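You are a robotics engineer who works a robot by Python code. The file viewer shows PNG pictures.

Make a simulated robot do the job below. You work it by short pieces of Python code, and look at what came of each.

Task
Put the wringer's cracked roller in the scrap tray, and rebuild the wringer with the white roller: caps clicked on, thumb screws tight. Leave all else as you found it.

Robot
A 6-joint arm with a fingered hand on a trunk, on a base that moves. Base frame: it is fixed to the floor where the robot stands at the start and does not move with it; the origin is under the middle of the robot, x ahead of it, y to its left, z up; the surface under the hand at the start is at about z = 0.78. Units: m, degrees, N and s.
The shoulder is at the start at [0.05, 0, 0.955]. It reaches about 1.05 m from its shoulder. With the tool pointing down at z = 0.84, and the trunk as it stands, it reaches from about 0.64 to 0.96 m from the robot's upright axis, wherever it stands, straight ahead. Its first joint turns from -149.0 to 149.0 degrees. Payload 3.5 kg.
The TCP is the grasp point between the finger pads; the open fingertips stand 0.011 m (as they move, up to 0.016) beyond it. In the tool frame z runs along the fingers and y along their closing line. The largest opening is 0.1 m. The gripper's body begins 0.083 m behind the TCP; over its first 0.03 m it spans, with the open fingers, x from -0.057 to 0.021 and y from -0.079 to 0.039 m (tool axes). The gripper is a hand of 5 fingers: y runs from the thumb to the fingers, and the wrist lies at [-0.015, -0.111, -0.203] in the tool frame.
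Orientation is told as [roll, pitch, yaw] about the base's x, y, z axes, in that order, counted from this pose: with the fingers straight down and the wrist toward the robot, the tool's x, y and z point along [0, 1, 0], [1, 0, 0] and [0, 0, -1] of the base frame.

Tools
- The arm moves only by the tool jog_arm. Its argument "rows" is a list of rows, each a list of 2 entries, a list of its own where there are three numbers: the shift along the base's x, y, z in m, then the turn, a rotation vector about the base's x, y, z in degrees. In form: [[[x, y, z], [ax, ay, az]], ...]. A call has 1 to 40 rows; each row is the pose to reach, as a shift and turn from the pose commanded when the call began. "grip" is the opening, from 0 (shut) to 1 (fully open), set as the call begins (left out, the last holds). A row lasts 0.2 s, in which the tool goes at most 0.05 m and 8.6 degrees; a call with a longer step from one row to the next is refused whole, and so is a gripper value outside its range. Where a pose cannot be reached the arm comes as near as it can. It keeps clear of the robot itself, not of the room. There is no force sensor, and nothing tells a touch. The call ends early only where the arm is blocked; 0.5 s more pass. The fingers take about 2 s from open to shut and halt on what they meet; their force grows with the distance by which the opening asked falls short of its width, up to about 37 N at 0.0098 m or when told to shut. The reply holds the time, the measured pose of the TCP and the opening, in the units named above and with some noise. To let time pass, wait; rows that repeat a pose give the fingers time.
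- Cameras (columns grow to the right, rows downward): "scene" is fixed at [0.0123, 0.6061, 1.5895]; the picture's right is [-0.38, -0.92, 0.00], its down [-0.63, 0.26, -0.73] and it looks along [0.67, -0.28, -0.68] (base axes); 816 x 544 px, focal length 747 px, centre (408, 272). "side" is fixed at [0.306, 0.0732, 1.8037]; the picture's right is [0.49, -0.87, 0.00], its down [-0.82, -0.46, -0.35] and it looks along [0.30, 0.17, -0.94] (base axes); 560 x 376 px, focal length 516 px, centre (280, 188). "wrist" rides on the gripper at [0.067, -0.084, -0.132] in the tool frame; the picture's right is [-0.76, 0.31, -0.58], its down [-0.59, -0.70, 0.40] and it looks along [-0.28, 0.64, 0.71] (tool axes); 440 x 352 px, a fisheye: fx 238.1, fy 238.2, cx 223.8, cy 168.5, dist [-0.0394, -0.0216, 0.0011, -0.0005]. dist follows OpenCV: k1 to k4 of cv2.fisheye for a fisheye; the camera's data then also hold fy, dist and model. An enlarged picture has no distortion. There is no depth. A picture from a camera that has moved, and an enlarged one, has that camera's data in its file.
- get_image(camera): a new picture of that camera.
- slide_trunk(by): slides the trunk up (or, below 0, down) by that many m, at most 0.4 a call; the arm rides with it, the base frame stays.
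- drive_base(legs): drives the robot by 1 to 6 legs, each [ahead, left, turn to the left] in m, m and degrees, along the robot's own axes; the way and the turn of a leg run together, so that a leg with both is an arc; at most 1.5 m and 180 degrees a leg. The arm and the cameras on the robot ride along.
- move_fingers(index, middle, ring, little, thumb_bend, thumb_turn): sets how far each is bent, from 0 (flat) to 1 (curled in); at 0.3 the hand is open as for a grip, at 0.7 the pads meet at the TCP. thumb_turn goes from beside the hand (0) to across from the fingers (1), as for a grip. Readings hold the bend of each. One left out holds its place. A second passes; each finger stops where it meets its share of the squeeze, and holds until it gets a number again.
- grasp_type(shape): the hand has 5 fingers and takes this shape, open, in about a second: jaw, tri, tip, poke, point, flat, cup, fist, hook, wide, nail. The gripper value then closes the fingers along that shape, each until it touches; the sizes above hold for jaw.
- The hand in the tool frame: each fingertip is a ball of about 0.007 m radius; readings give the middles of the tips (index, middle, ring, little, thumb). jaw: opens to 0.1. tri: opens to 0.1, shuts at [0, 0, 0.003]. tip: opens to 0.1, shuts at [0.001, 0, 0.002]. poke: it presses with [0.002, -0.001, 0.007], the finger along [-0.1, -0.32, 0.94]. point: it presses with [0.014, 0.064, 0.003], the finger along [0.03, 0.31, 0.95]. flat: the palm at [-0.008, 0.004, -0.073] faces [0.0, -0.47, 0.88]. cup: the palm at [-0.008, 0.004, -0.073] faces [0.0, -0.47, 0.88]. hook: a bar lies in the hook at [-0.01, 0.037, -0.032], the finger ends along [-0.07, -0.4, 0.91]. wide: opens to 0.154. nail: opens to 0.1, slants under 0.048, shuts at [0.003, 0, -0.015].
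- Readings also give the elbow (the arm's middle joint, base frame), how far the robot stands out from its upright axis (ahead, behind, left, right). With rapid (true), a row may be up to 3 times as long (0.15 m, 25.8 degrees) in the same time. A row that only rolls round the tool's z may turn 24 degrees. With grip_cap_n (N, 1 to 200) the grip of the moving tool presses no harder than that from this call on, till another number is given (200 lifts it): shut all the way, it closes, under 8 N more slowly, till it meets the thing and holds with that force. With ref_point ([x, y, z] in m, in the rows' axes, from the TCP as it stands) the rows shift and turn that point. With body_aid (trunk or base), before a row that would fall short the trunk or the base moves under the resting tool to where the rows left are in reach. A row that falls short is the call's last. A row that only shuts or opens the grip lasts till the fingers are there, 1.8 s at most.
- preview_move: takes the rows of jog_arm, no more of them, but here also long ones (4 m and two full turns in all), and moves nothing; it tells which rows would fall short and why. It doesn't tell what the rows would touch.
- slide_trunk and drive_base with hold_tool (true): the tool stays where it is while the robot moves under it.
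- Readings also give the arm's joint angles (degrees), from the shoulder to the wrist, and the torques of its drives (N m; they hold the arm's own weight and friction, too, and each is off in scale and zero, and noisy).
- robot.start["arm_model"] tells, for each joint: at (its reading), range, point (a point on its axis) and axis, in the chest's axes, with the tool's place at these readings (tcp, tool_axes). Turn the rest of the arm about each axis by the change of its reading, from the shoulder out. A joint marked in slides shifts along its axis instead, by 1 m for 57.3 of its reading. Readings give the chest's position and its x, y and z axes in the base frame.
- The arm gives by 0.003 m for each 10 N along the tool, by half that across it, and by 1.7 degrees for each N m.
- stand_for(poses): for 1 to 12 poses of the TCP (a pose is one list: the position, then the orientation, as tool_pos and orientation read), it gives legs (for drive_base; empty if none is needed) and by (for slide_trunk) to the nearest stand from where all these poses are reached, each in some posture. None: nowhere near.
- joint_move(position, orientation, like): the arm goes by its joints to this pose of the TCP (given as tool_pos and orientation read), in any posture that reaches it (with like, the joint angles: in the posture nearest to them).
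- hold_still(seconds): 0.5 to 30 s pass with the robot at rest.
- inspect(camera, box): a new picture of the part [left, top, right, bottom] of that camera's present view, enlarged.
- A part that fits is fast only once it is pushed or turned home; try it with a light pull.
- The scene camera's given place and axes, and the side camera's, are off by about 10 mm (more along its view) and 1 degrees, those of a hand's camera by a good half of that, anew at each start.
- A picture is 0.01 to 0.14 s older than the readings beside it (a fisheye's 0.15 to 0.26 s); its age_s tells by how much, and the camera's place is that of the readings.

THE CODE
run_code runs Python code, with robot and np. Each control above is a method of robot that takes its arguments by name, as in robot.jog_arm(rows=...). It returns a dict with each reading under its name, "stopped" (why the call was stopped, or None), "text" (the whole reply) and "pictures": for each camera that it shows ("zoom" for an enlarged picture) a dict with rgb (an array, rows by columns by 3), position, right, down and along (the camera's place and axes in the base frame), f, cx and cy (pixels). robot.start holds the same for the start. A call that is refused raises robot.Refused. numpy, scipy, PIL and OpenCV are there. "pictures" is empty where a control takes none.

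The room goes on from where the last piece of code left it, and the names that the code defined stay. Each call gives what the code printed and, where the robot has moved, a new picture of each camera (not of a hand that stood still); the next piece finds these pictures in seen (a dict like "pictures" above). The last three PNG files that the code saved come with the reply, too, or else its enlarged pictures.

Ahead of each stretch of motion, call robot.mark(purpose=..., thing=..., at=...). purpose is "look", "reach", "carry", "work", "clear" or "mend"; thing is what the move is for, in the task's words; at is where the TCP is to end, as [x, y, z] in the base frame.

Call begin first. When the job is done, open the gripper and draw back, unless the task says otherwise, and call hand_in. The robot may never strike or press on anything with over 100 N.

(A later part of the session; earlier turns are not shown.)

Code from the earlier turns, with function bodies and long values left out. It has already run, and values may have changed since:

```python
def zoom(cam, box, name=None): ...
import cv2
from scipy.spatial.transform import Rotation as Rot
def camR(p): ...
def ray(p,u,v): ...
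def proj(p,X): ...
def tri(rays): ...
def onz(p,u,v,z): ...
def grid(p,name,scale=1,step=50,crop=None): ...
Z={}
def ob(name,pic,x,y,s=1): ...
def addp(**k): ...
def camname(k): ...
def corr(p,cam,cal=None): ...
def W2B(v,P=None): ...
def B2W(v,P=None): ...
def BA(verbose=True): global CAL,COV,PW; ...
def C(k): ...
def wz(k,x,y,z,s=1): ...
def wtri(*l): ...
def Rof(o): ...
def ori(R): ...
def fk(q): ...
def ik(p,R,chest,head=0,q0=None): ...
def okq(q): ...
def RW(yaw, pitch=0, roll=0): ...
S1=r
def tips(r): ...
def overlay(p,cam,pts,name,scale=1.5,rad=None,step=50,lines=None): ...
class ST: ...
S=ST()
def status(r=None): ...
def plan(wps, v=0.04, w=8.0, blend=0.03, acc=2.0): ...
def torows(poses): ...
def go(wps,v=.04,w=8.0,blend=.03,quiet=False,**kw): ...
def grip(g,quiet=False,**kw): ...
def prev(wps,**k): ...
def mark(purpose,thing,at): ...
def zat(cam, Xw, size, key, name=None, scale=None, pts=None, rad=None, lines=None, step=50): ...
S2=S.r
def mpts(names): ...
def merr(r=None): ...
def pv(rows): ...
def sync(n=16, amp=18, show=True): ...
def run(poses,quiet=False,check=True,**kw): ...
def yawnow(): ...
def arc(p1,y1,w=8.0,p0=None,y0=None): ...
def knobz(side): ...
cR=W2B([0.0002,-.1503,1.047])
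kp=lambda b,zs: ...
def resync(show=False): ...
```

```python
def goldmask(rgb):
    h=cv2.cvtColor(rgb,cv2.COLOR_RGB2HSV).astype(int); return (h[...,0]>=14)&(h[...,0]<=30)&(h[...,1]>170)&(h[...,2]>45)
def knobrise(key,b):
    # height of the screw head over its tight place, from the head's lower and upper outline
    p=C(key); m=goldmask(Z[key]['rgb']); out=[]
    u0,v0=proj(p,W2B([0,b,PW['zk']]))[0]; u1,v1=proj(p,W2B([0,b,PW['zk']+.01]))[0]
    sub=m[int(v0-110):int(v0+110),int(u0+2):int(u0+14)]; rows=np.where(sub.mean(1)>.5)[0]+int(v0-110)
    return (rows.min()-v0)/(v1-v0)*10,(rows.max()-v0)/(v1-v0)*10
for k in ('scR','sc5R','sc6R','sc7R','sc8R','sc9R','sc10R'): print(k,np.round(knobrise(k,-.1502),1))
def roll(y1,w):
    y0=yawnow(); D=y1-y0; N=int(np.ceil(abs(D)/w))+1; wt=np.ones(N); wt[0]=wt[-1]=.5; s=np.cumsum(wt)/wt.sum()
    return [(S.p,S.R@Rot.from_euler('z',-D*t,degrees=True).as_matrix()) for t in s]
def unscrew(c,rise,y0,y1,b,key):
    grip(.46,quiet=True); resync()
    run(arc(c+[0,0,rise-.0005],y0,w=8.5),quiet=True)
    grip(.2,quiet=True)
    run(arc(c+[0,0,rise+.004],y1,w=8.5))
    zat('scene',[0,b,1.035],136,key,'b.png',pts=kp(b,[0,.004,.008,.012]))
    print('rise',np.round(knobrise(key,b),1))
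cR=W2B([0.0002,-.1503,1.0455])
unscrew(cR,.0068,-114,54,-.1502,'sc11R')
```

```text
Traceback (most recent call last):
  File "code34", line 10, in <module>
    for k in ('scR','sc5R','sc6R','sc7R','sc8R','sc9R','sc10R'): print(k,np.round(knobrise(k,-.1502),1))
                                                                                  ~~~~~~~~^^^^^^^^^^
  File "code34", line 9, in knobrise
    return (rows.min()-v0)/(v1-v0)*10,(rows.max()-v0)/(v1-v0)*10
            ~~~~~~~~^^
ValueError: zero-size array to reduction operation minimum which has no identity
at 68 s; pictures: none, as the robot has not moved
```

```python
def knobrise(key,b):
    p=C(key); m=goldmask(Z[key]['rgb'])
    u0,v0=proj(p,W2B([0,b,PW['zk']]))[0]; u1,v1=proj(p,W2B([0,b,PW['zk']+.01]))[0]
    t=max(0,int(v0-110)); sub=m[t:int(v0+110),int(u0+2):int(u0+14)]; rows=np.where(sub.mean(1)>.5)[0]+t
    if not len(rows): return (np.nan,np.nan)
    return (rows.min()-v0)/(v1-v0)*10,(rows.max()-v0)/(v1-v0)*10
for k in ('scR','sc5R','sc6R','sc7R','sc8R','sc9R','sc10R'): print(k,np.round(knobrise(k,-.1502),1))
def unscrew(c,rise,y0,y1,b,key):
    grip(.46,quiet=True); resync()
    run(arc(c+[0,0,rise-.0005],y0,w=8.5),quiet=True)
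    grip(.2,quiet=True)
    run(arc(c+[0,0,rise+.004],y1,w=8.5))
    zat('scene',[0,b,1.035],136,key,'b.png',pts=kp(b,[0,.004,.008,.012]))
    print('rise',np.round(knobrise(key,b),1))
cR=W2B([0.0002,-.1503,1.0455])
unscrew(cR,.0068,-114,54,-.1502,'sc11R')
```

```text
scR [  7.7 -24.2]
sc5R [  8.6 -23. ]
sc6R [  9.7 -22.2]
sc7R [ 12.1 -19.8]
sc8R [ 12.4 -19.8]
sc9R [ 14.  -17.9]
sc10R [ 14.2 -17.9]
t=80.4 stop=None W=[ 0.0018 -0.1516  1.055 ] ori=[-0.1 -0.1 54.1] err(mm,W)=[ 1.6 -1.3 -1.3] rot err=[ 0.1 -0.1  0.1] gap=0.0237 tq=[1.19, 20.64, -0.17, 5.05, 0.96, 0.6, 0.1] q=[-8.2, 100.1, 0.0, 6.6, 34.5, -85.9, -67.5] chestz=1.1532
rise [ 16.1 -16.1]
at 80 s; pictures: scene, wrist, side, b.png
```

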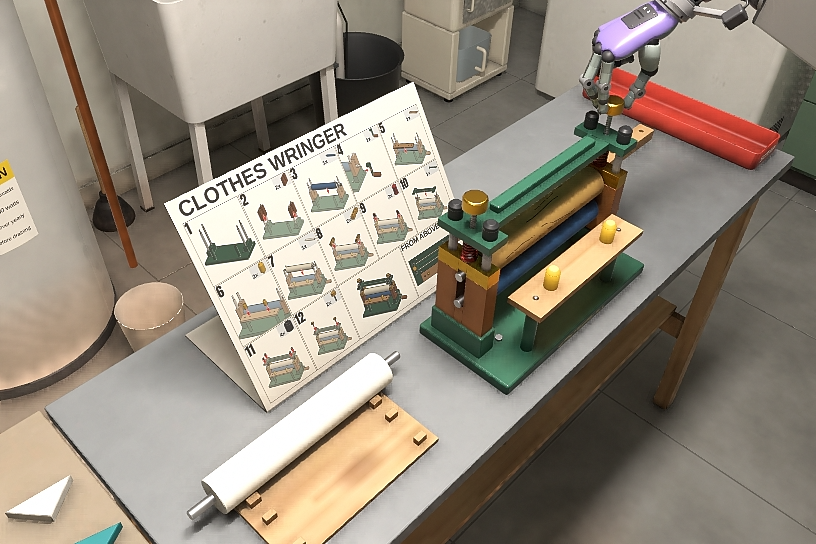

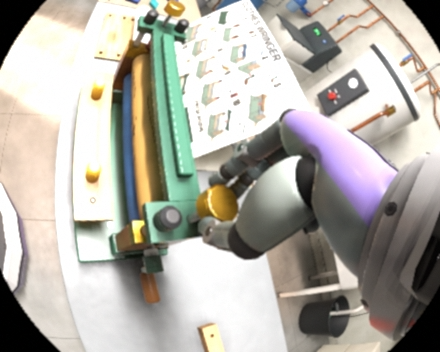

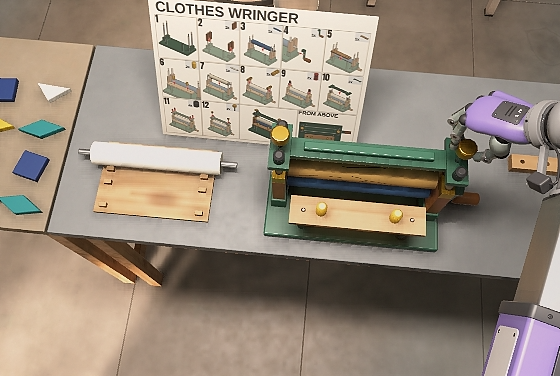

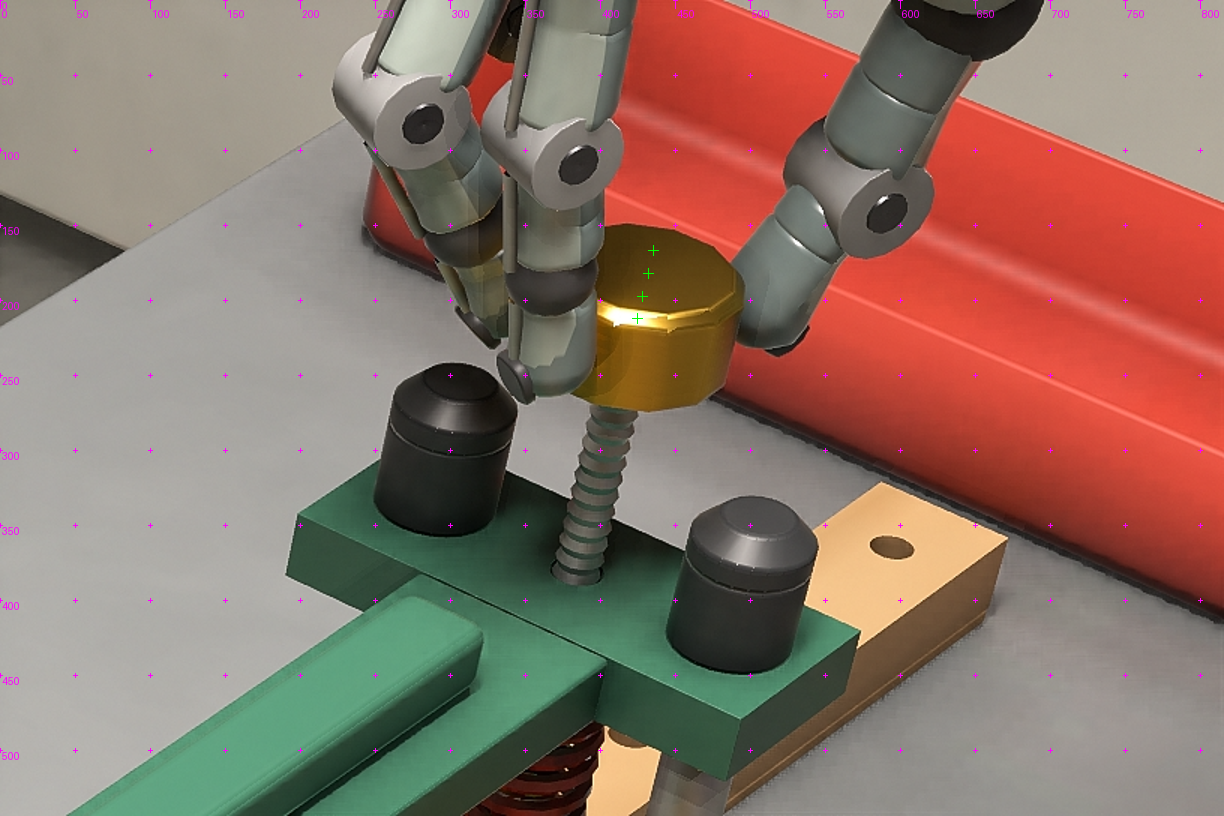

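```python
def rise(key,b): 
    a=knobrise(key,b); return (a[0]-7.7+a[1]+24.2)/2000
h=.0082
for i in range(3):
    unscrew(cR,h,-114,54,-.1502,f'sc12R{i}')
    h2=rise(f'sc12R{i}',-.1502); print(h,h2)
    if abs(h2-h-.0014)>.0011: break
    h=h2
```

```text
t=92.7 stop=None W=[ 0.0016 -0.15    1.0576] ori=[ 0.2 -0.2 54.3] err(mm,W)=[ 1.4  0.3 -0.1] rot err=[0.2 0.2 0.3] gap=0.0227 tq=[0.02, 20.27, 0.25, 1.68, 1.24, -0.33, 0.28] q=[-8.2, 100.3, 0.0, 6.7, 34.7, -86.3, -67.4] chestz=1.154
rise [ 16.6 -15.5]
0.0082 0.008790179538415164
t=105.0 stop=None W=[ 0.0011 -0.1492  1.0571] ori=[ 0.  -0.1 54. ] err(mm,W)=[ 0.9  1.1 -1.2] rot err=[ 0.1 -0.  -0. ] gap=0.0241 tq=[-0.65, 20.53, -0.14, 4.53, 1.21, 0.4, 0.2] q=[-8.3, 100.4, 0.0, 6.7, 34.3, -86.1, -67.1] chestz=1.1522
rise [ 18.5 -13.7]
0.008790179538415164 0.01065088361944634
t=117.3 stop=None W=[-0.0002 -0.1515  1.0597] ori=[-0.5  0.5 54.2] err(mm,W)=[-0.4 -1.2 -0.5] rot err=[-0.6 -0.4  0.2] gap=0.0236 tq=[-0.16, 18.38, 0.25, 3.97, 0.8, 0.41, 0.15] q=[-8.4, 100.8, 0.0, 6.7, 33.9, -86.3, -67.2] chestz=1.1522
rise [ 21.9 -10.5]
0.01065088361944634 0.013973569478430588
at 117 s; pictures: scene, wrist, side, b.png
```

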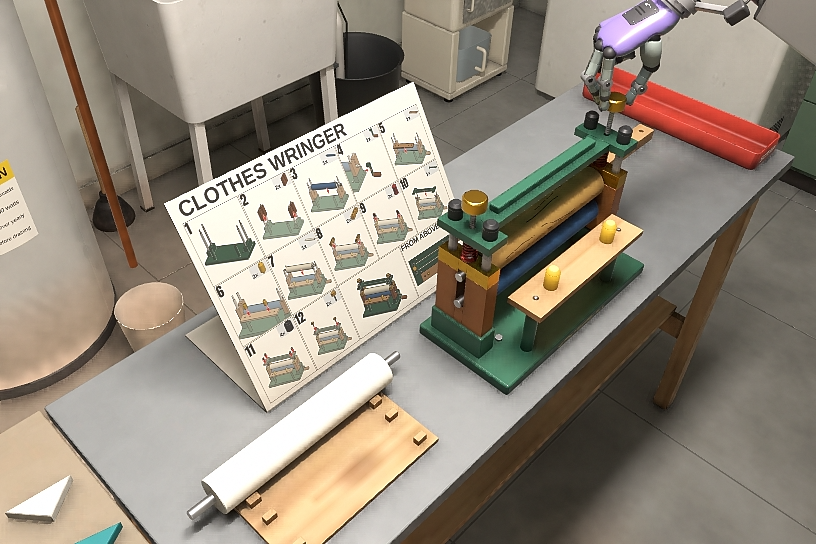

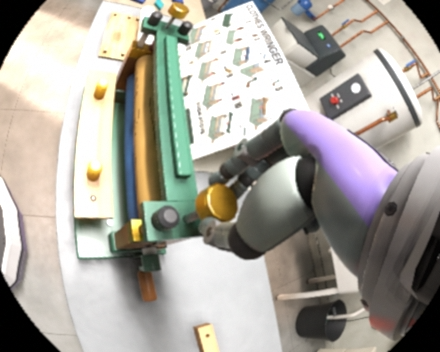

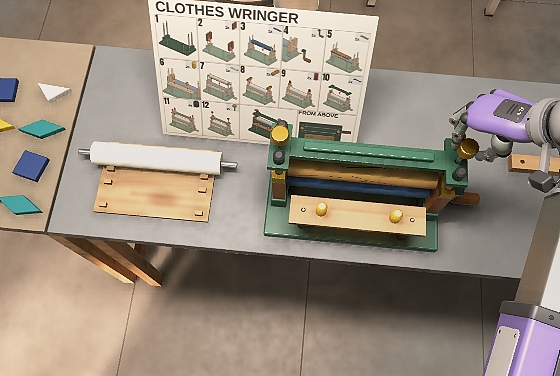

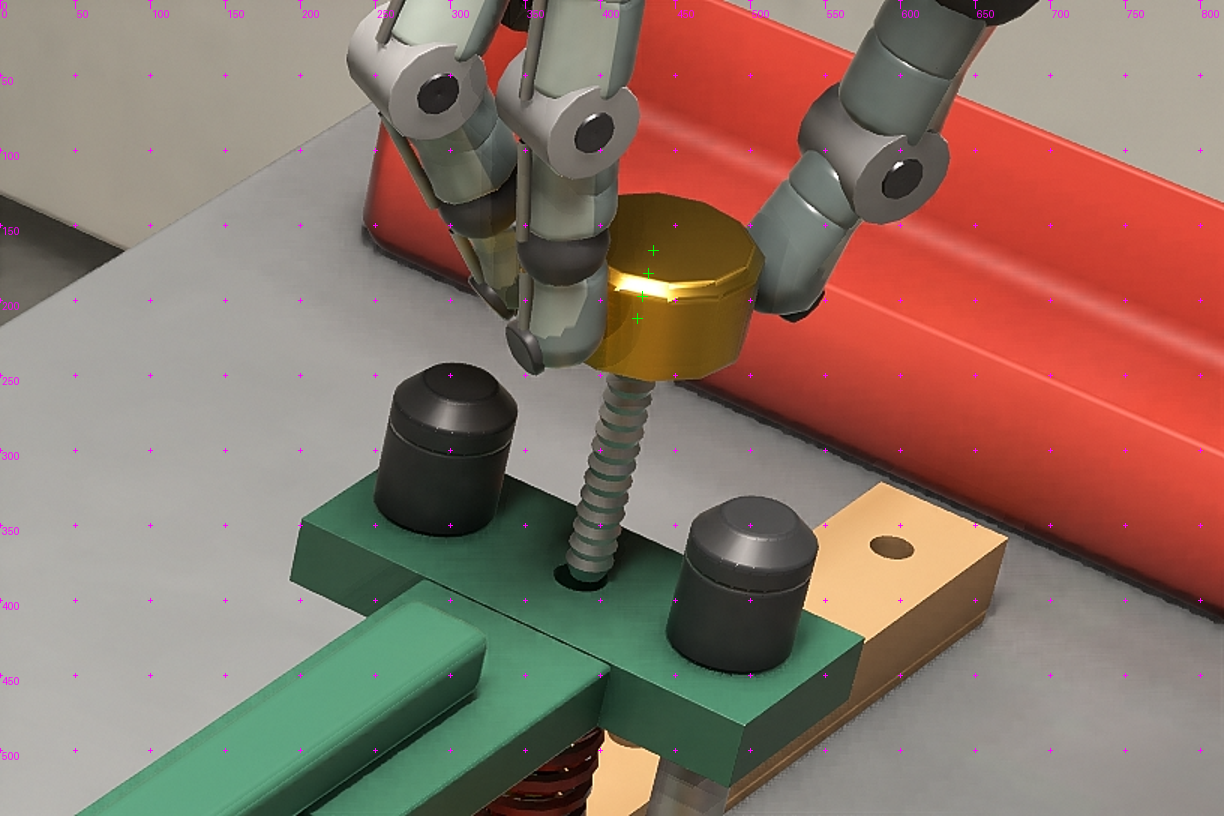

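```python
resync(True)
zat('wrist',[0,-.15,1.035],100,'w13','a.png',pts=mpts(['capRN','holeR']))
zat('side',[0,-.15,1.035],93,'si13','c.png',pts=mpts(['capRN','holeR']))
zat('scene',[0,-.15,1.035],136,'sc13',None)
print(B2W(S.p))
# nominal camera mount in the tool frame
Ms=[];Ps=[]
for k,r in (('w2R',S2),('w3R',S.log[1][2]),('w4R',S.log[2][2]),('w1R',S1),('w0R',robot.start),('w13',S.r)):
    R=Rof(r['orientation']); Ms.append(camR(Z[k])@R); Ps.append(R.T@(Z[k]['position']-np.array(r['tool_pos'])))
MC=Rot.from_matrix(np.array(Ms)).mean().as_matrix(); print(MC,np.mean(Ps,0),[np.round(np.degrees(Rot.from_matrix(m@MC.T).magnitude()),2) for m in Ms])
```

```text
resync [-0.1  0.   0.1] [-0.6 -0.4  0.2]
[ 0.0001 -0.1503  1.0603]
[[-0.7577  0.3072 -0.5758]
 [-0.5881 -0.7037  0.3986]
 [-0.2828  0.6406  0.7139]] [ 0.0669 -0.0846 -0.1317] [np.float64(0.17), np.float64(0.12), np.float64(0.12), np.float64(0.17), np.float64(0.04), np.float64(0.23)]
at 117 s; pictures: scene, wrist, side, a.png, c.png
```

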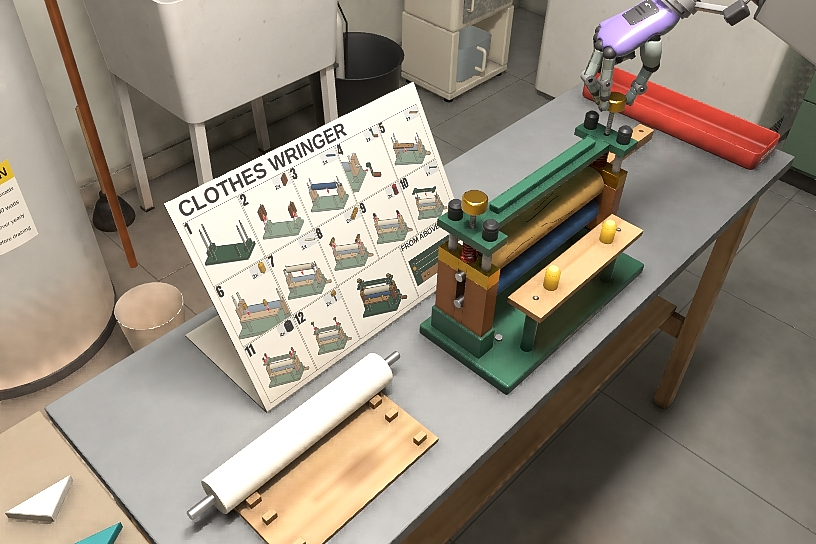

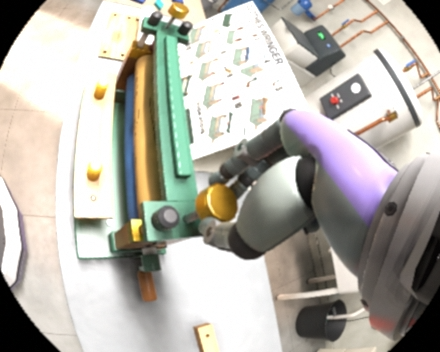

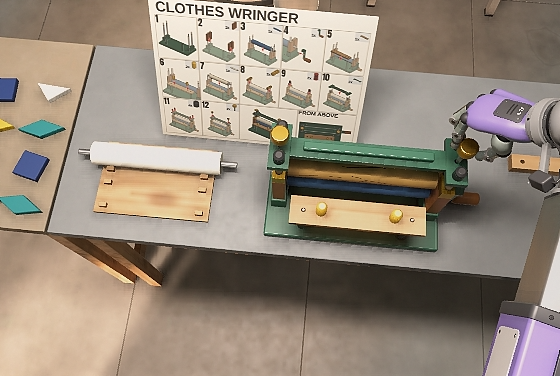

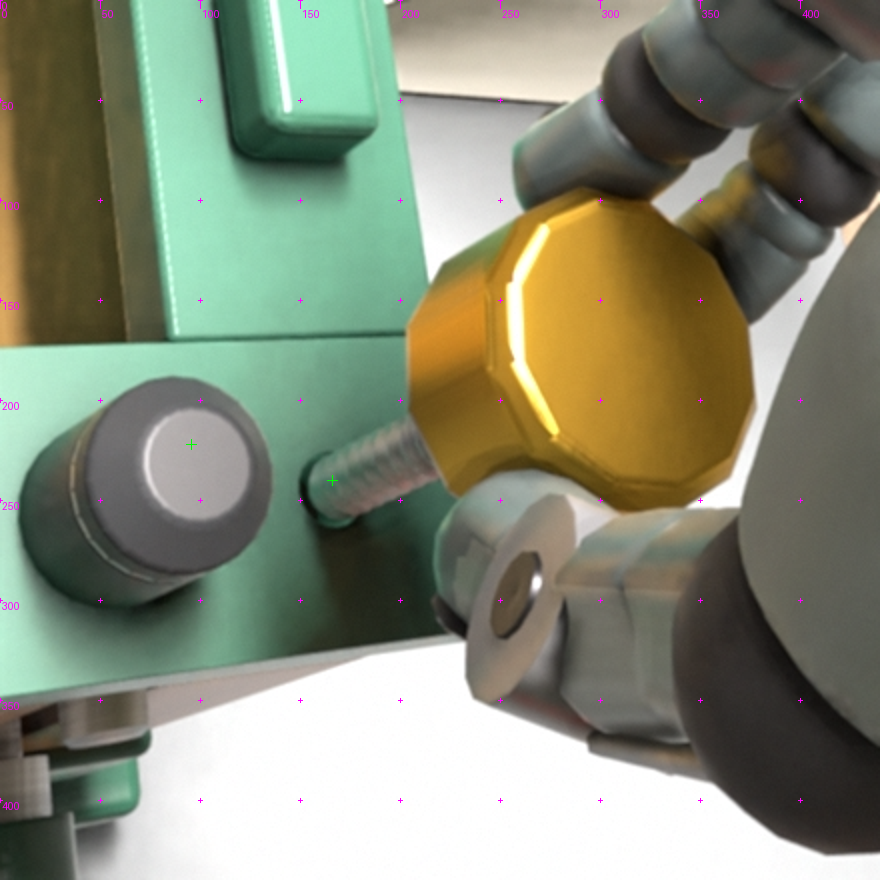

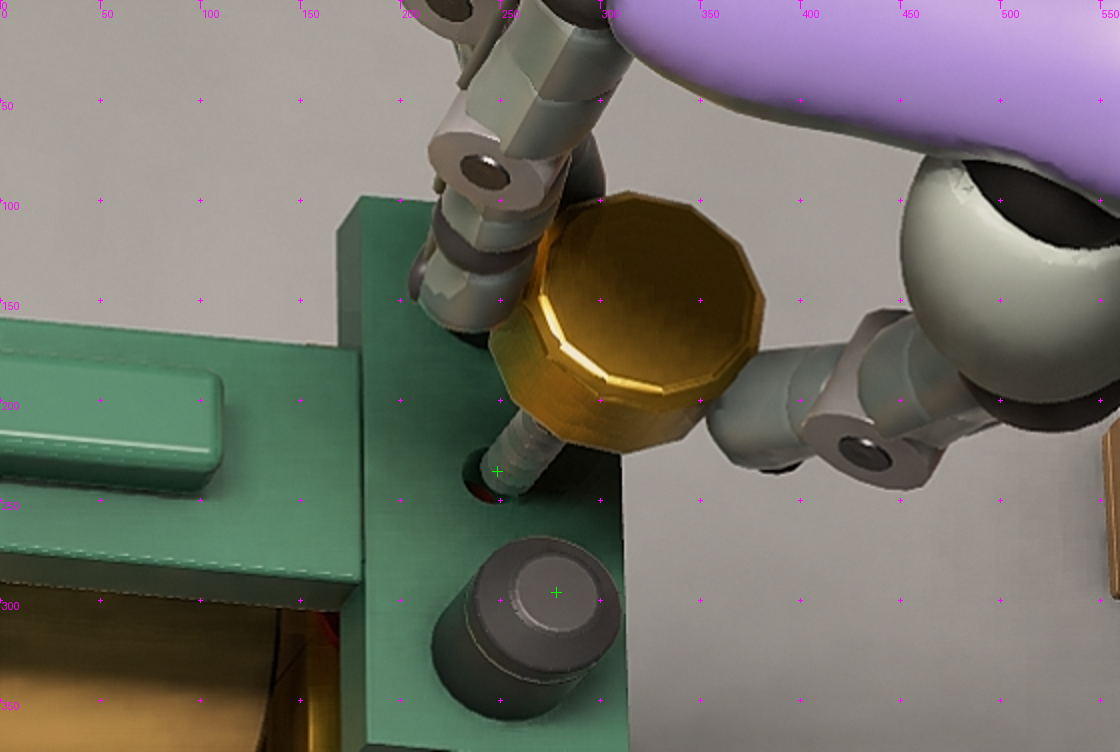

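```python
PC=np.array([0.067,-0.0844,-0.132])
def fixcam(key):
    p=Z[key]; R=Rot.from_matrix(np.array([Rof(S.r['orientation']),MC.T@camR(p)]).transpose(0,1,2)*1 if False else np.array([Rof(S.r['orientation']),(MC.T@camR(p)).T])).mean().as_matrix()
    pos=.6*S.p+.2*np.array(S.r['tool_pos'])+.2*(p['position']-R@PC)
    p['position']=pos+R@PC; p['right'],p['down'],p['along']=MC@R.T; p['tp']=pos; p['tR']=R
def zat(cam,Xw,size,key,name=None,scale=None,pts=None,rad=None,lines=None,step=50):
    p=corr(robot.get_image(camera=cam)['pictures'][cam],cam); u,v=proj(p,W2B(Xw))[0]; H,Wd=p['rgb'].shape[:2]
    hw=size/2; hh=hw*(H/Wd if cam!='wrist' else 1); u=np.clip(u,hw,Wd-hw); v=np.clip(v,hh,H-hh)
    Z[key]=zoom(cam,[int(u-hw),int(v-hh),int(u+hw),int(v+hh)])
    if cam=='wrist': fixcam(key)
    if name: overlay(Z[key],cam,pts,name,scale or (1.5 if cam=='scene' else 2),rad,step,lines)
    return Z[key]
fixcam('w13')
ob('capRN','w13',196,464,2)
print('top',wtri(('w13',628,340,2),('si13',652,291,2),('sc13',668,238,1.5)))
print('tip',wtri(('w13',332,487,2),('si13',503,474,2),('sc13',589,571,1.5)))
tipT=S.R.T@(W2B([0,-.152,1.0065])-S.p); print(tipT)
def over(Xw,R,offT): return W2B(Xw)-R@offT
R=RW(15)
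mark('carry','right thumb screw',over([PW['ra'],PW['rb2'],.79],R,tipT))
go([(S.p+[0,0,.03],S.R,.02),(W2B([.04,-.27,1.09]),RW(40)),(over([PW['ra'],PW['rb2'],.90],R,tipT),R),(over([PW['ra'],PW['rb2'],.814],R,tipT),R,.03)],blend=.06)
resync(True)
tp=S.p+S.R@tipT
zat('wrist',[PW['ra'],PW['rb2'],.83],100,'w14','a.png',pts=np.r_[mpts(['rk1','rk2','rk3']),[tp]])
zat('side',[PW['ra'],PW['rb2'],.83],93,'si14','c.png',pts=np.r_[mpts(['rk1','rk2','rk3']),[tp]])
```

```text
top (array([-0.0015, -0.1505,  1.0664]), array([0.5, 0.7, 0.2]))
tip (array([-0.0012, -0.1506,  1.0058]), array([0.1, 0.4, 0.3]))
[-0.0005 -0.0009  0.0538]
t=120.6 stop=None W=[ 0.1065 -0.4051  0.8667] ori=[ 0.3 -0.5 15.1] err(mm,W)=[-0.3  0.1 -1.1] rot err=[ 0.5 -0.2  0.1] gap=0.0231 tq=[-0.72, 22.61, 0.27, -3.65, 0.63, 0.61, 0.15] q=[6.3, 83.3, 0.0, 13.7, 30.4, -58.7, -55.0] chestz=1.1522
resync [0.  0.  0.1] [ 0.5 -0.2  0.1]
at 121 s; pictures: scene, wrist, side, a.png, c.png
```

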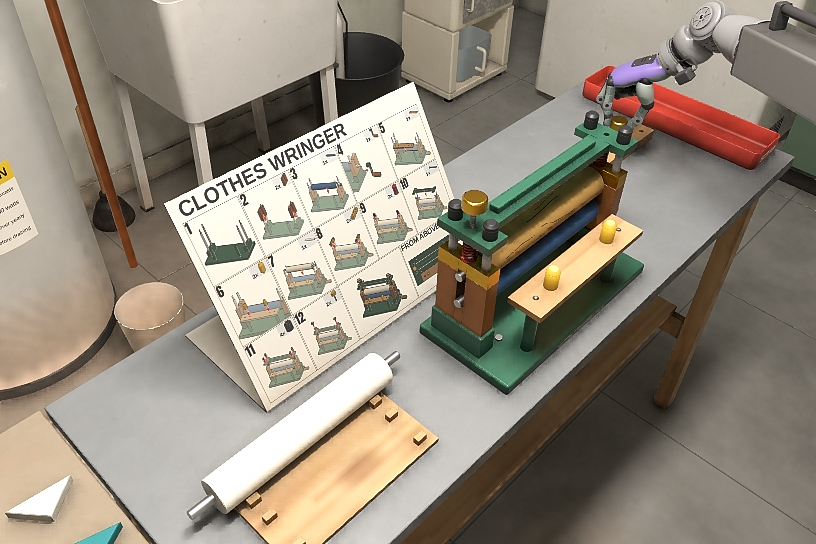

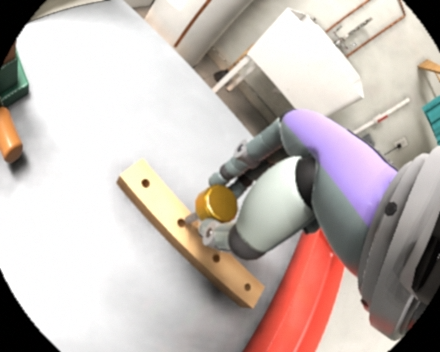

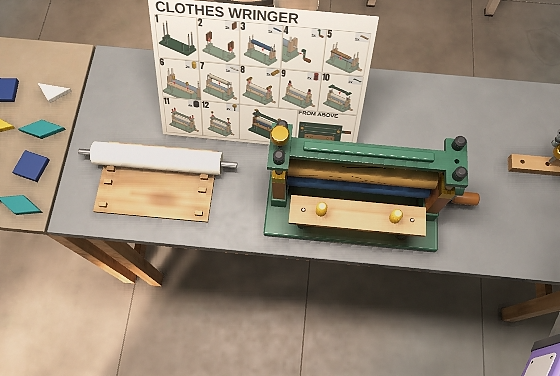

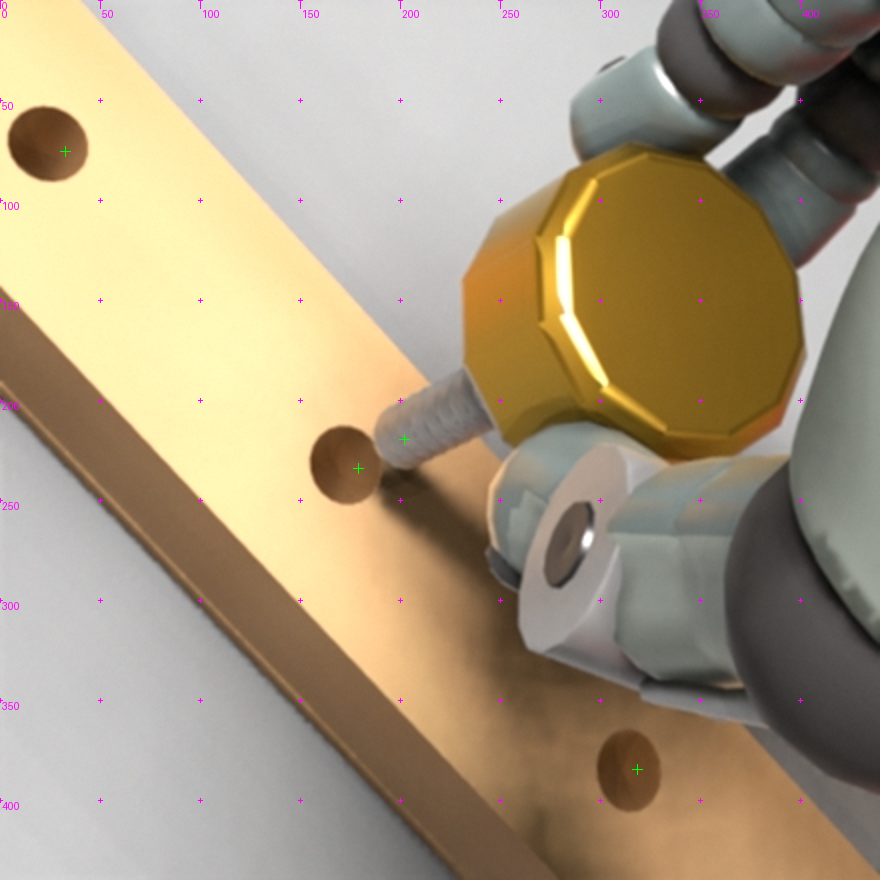

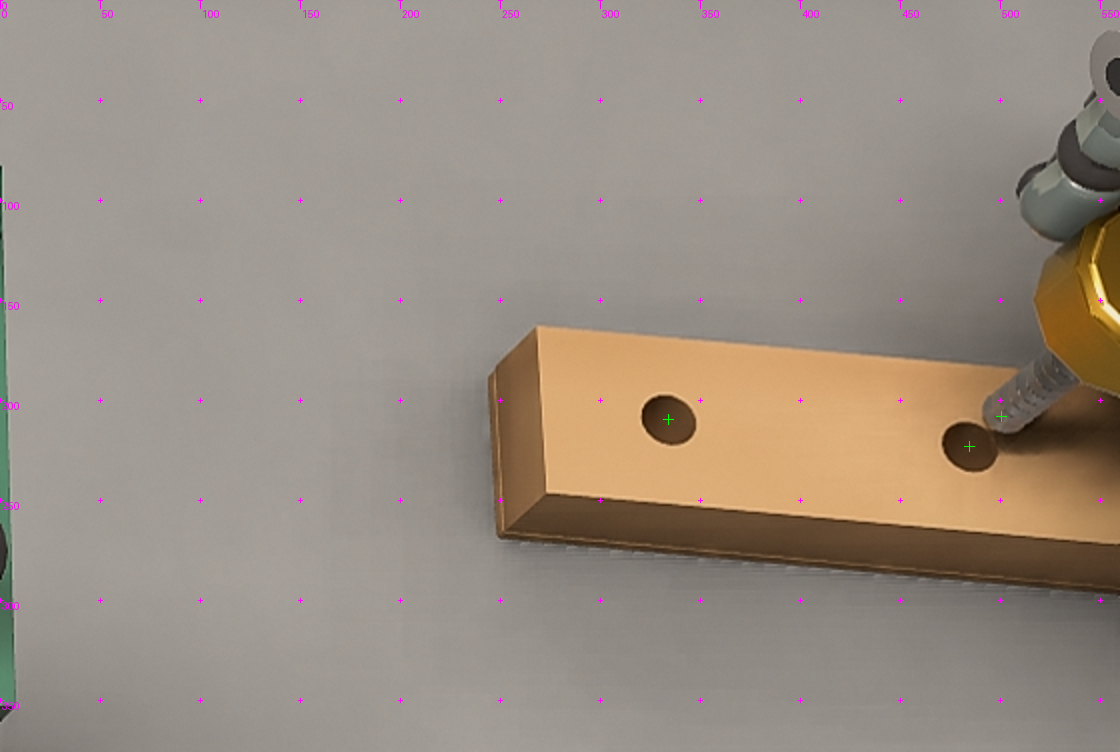

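```python
ob('rk1','w14',48,144,2); ob('rk2','w14',346,465,2); ob('rk3','w14',629,771,2)
print(wtri(('w14',346,465,2),('si14',969,446,2)), wtri(('w14',404,440,2),('si14',1001,414,2)))
BA(False); print({k:round(PW[k],4) for k in ('x0','y0','psi','zb','zt','ra','rb1','rb2','zr')})
for k,h,t in (('w14',(346,465),(404,440)),('si14',(969,446),(1001,414))):
    print(k,wz(k,*h,PW['zr'],2),wz(k,*t,.8135,2))
```

```text
(array([ 0.104, -0.404,  0.805]), array([0.5, 0.5])) (array([ 0.1068, -0.4056,  0.8137]), array([0.3, 0.3]))
{'x0': np.float64(0.692), 'y0': np.float64(0.1123), 'psi': np.float64(23.2701), 'zb': np.float64(1.0048), 'zt': np.float64(0.7858), 'ra': np.float64(0.1053), 'rb1': np.float64(-0.352), 'rb2': np.float64(-0.4042), 'zr': np.float64(0.8035)}
w14 [ 0.1049 -0.4036  0.8035] [ 0.1073 -0.4049  0.8135]
si14 [ 0.1054 -0.4041  0.8035] [ 0.1072 -0.4049  0.8135]
at 121 s; pictures: none, as the robot has not moved
```

```python
def dW(v): return W2B(v)-W2B([0,0,0])
p1=S.p+dW([-.0021,.001,-.005])
go([(p1,RW(15),.006),(p1+[0,0,-.019],RW(15),.006)],blend=.002)
zat('wrist',[PW['ra'],PW['rb2'],.82],100,'w15','a.png',pts=mpts(['rk1','rk2','rk3']))
zat('side',[PW['ra'],PW['rb2'],.83],93,'si15','c.png',pts=mpts(['rk1','rk2','rk3']))
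```

```text
t=122.1 stop=None W=[ 0.1054 -0.4061  0.8432] ori=[ 0.   0.  15.1] err(mm,W)=[ 0.7 -2.7 -0.8] rot err=[0.  0.  0.1] gap=0.0235 tq=[-0.09, 22.53, 0.04, -4.93, 0.65, 0.47, 0.16] q=[6.2, 81.5, 0.0, 13.8, 30.3, -57.2, -55.9] chestz=1.1522
at 122 s; pictures: scene, wrist, side, a.png, c.png
```

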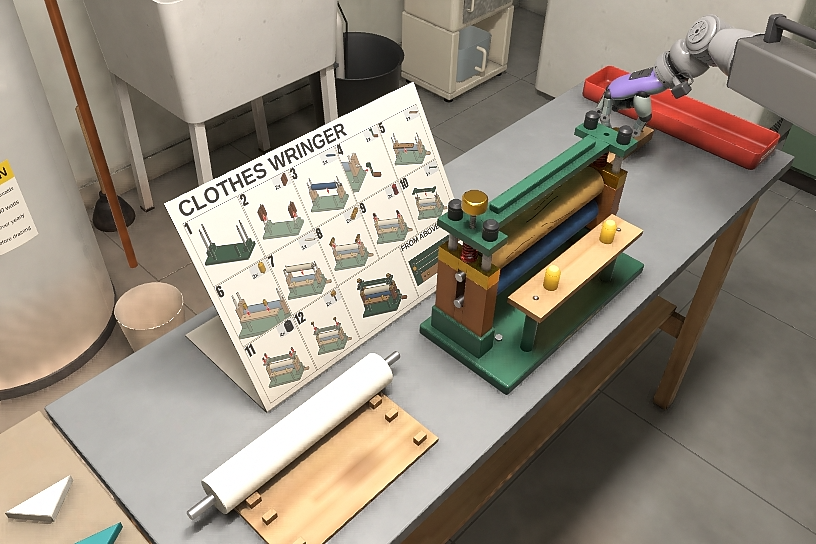

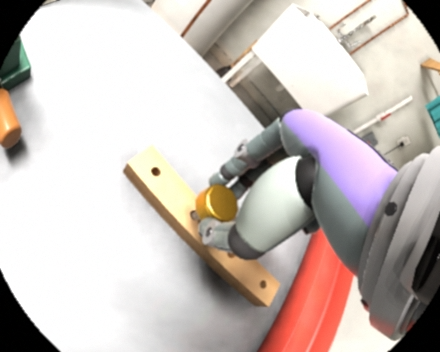

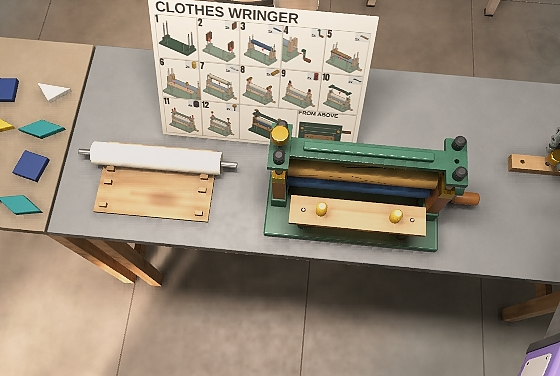

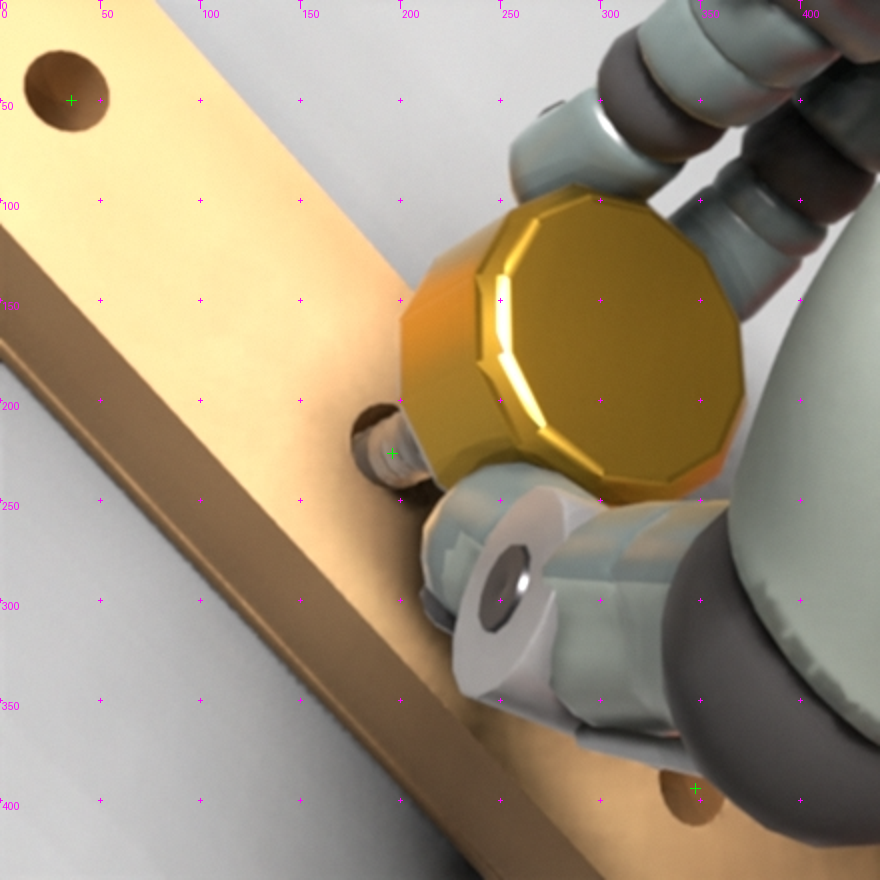

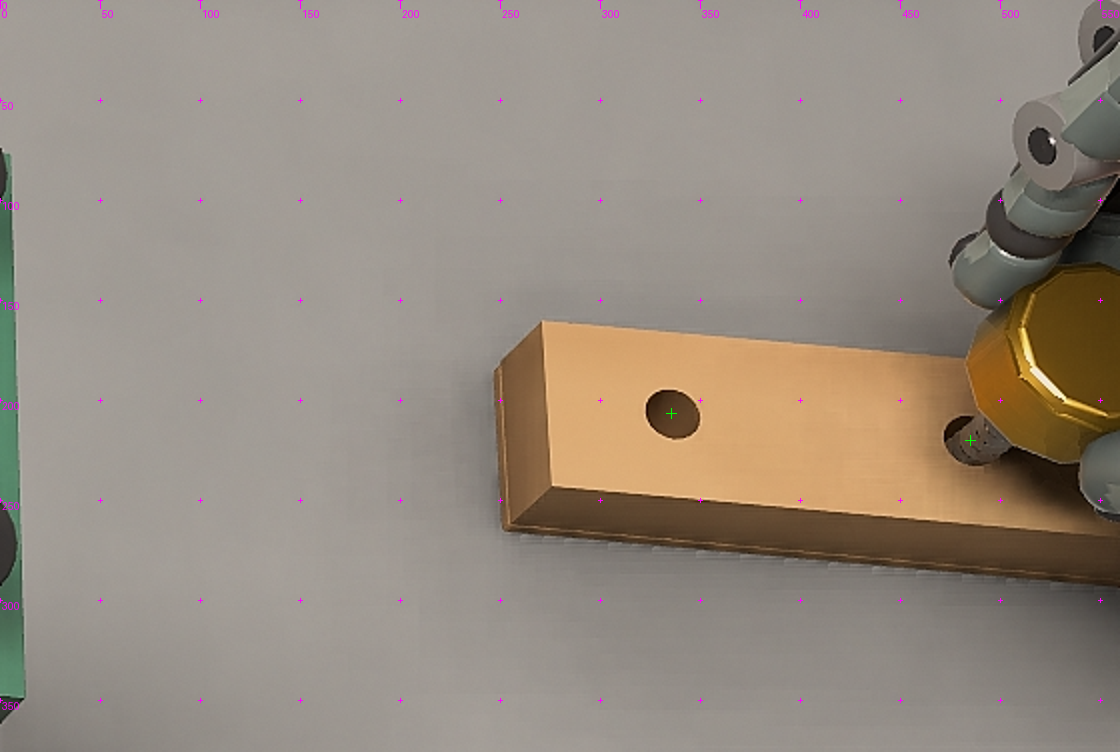

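```python
rackR=(S.p.copy(),S.R.copy())
mark('clear','right thumb screw',S.p+[0,0,.06])
grip(.5)
mark('reach','left thumb screw',W2B([0,.1502,1.0455]))
w=[(S.p+[0,0,.07],RW(15),.03),(W2B([.05,-.32,1.10]),RW(5)),(W2B([0,.1502,1.11]),RW(-80)),(W2B([0,.1502,1.072]),RW(-88),.03)]
go(w,v=.048,blend=.08)
resync(True)
zat('wrist',[0,.15,1.03],110,'w16','a.png',pts=mpts(['knobL','capLF','capLN','barL_of','barL_if','barL_on','barL_in']))
zat('side',[PW['ra'],PW['rb2'],.83],93,'si16','c.png',pts=mpts(['rk1','rk2','rk3']))
for y in (75,79,83,87):
    ok,_,t=pv(torows(arc(W2B([0,.1502,1.05]),y))); print(y,ok,t[:120] if not ok else '')
```

```text
t=123.8 stop=None W=[ 0.1053 -0.4062  0.8437] ori=[ 0.   0.  15.1] err(mm,W)=[ 0.6 -2.7 -0.3] rot err=[0.  0.  0.1] gap=0.0526 tq=[-0.22, 22.05, 0.57, -4.31, 0.56, 0.52, 0.02] q=[6.2, 81.5, 0.0, 13.8, 30.3, -57.2, -55.8] chestz=1.1522
t=128.4 stop=None W=[0.002  0.1495 1.0706] ori=[ -0.1   0.  -88.4] err(mm,W)=[ 2.  -0.7 -1.4] rot err=[-0.   0.1 -0.4] gap=0.0528 tq=[0.96, 20.7, 0.31, 4.67, -0.69, -0.1, 0.05] q=[-53.8, 99.8, 0.0, 13.1, -35.5, -115.0, 107.8] chestz=1.1539
resync [-0.1 -0.  -0.2] [-0.   0.1 -0.4]
75 True 
79 True 
83 True 
87 True
at 128 s; pictures: scene, wrist, side, a.png, c.png
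```

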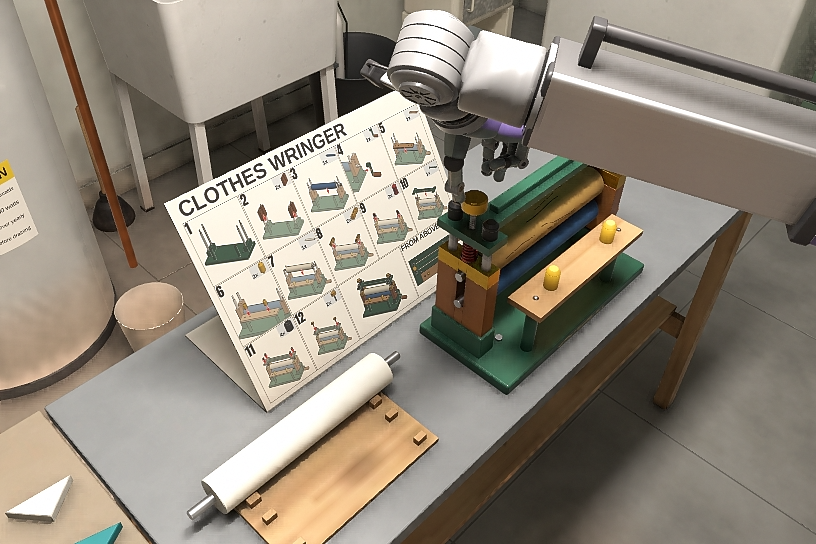

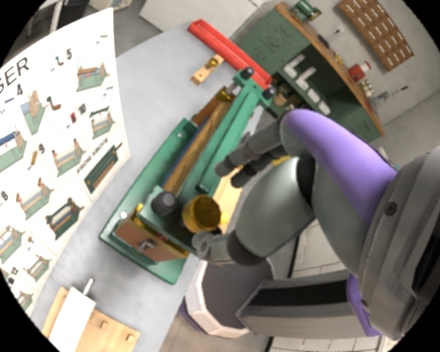

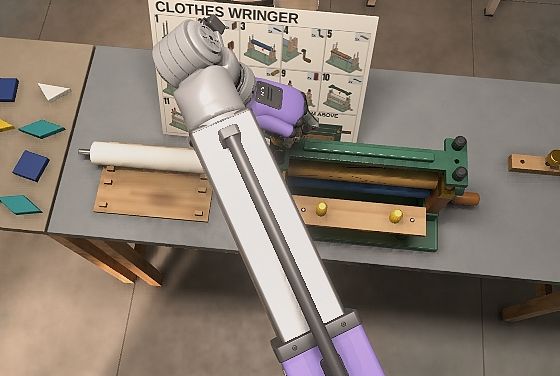

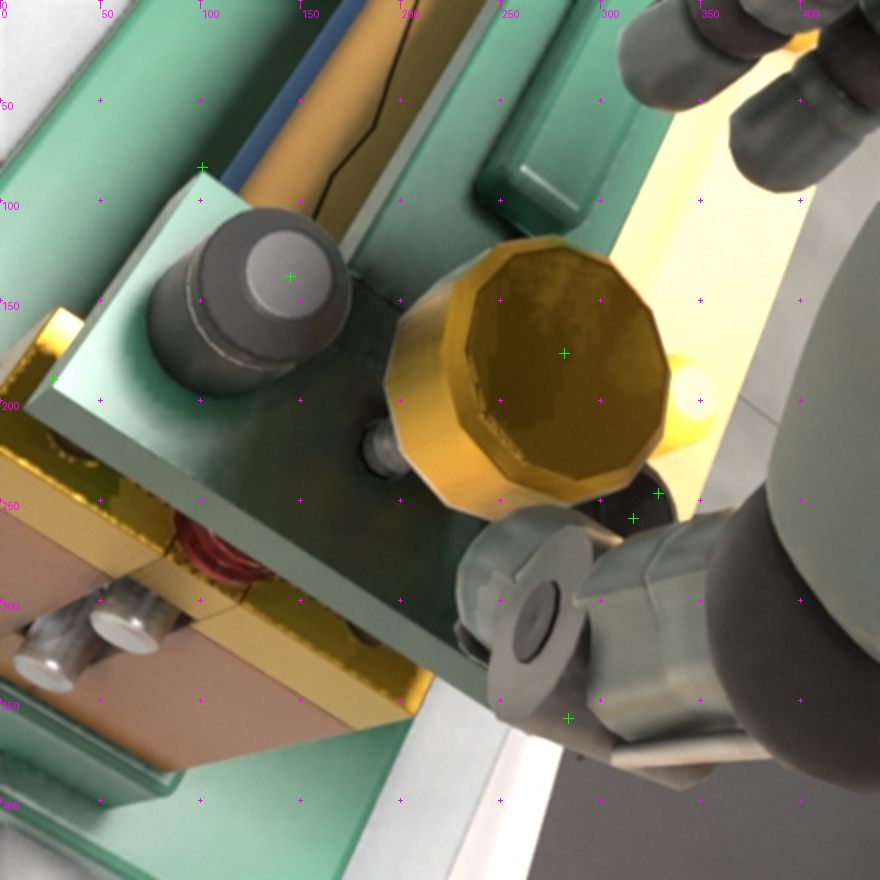

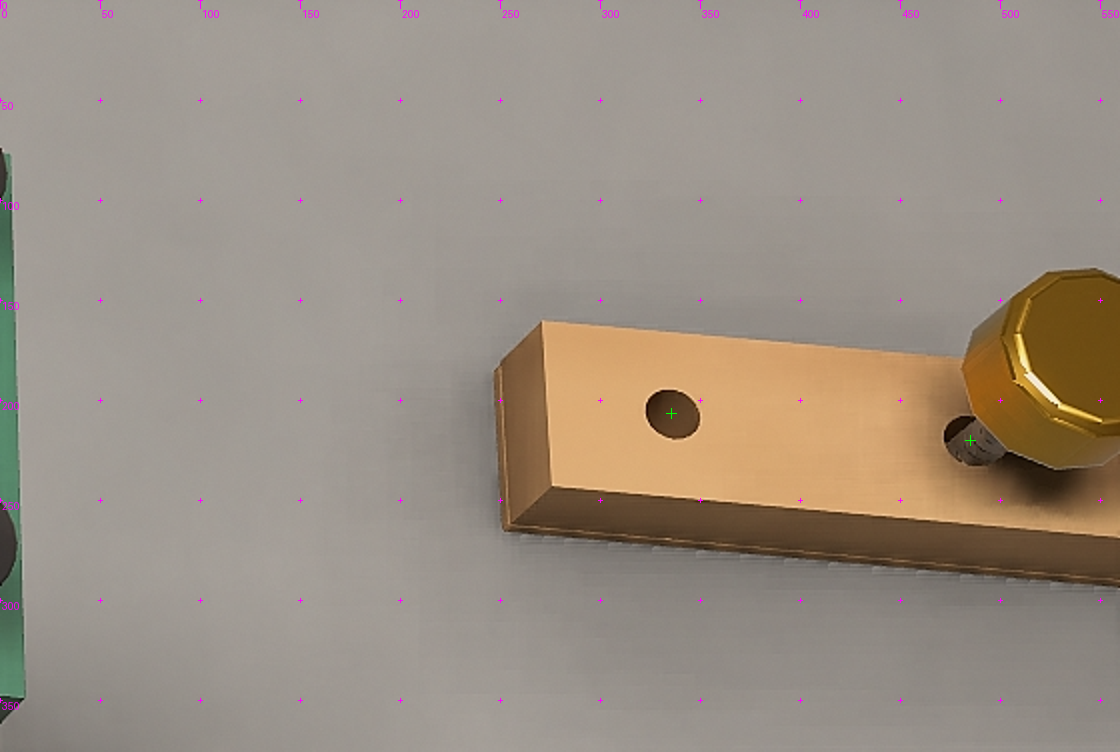

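```python
ob('capLF','w16',289,273,2); ob('barL_if','w16',204,173,2); ob('barL_of','w16',54,386,2)
cL=W2B([0,.1502,1.0455])
go([(cL,RW(-88),.015)],grip=.48)
mark('work','left thumb screw',cL)
grip(.2)
run(arc(cL+[0,0,.002],81,w=8.5))
base=knobrise('scL',.1502); print(base)
zat('scene',[0,.15,1.035],136,'sc17','b.png',pts=kp(.1502,[0,.004,.008,.012]))
print(knobrise('sc17',.1502))
```

```text
t=129.4 stop=None W=[0.0012 0.1487 1.0451] ori=[  0.    0.1 -87.8] err(mm,W)=[ 1.2 -1.5 -0.4] rot err=[0.1 0.  0.2] gap=0.0491 tq=[-0.22, 21.05, 0.19, 3.14, -0.81, -0.13, 0.07] q=[-53.9, 97.8, 0.0, 12.9, -35.0, -113.1, 108.6] chestz=1.1539
t=130.9 stop=None W=[0.0014 0.149  1.0449] ori=[  0.    0.1 -87.8] err(mm,W)=[ 1.4 -1.2 -0.6] rot err=[0.1 0.  0.2] gap=0.0244 tq=[0.84, 21.25, 0.52, 2.44, -1.01, -0.45, 0.14] q=[-53.9, 97.8, 0.0, 12.9, -35.0, -113.1, 108.6] chestz=1.1539
t=135.6 stop=None W=[-0.0006  0.1497  1.0467] ori=[-0.1  0.1 81. ] err(mm,W)=[-0.6 -0.5 -0.8] rot err=[-0.1 -0.1  0. ] gap=0.0249 tq=[-0.12, 18.23, 0.16, 4.3, 0.64, 0.38, 0.16] q=[-35.5, 98.8, 0.0, 9.0, 34.3, -84.6, -67.9] chestz=1.1539
(np.float64(10.251472478036765), np.float64(-26.434254035180405))
(np.float64(11.639581048807148), np.float64(-25.046145464410017))
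at 136 s; pictures: scene, wrist, side, b.png
```

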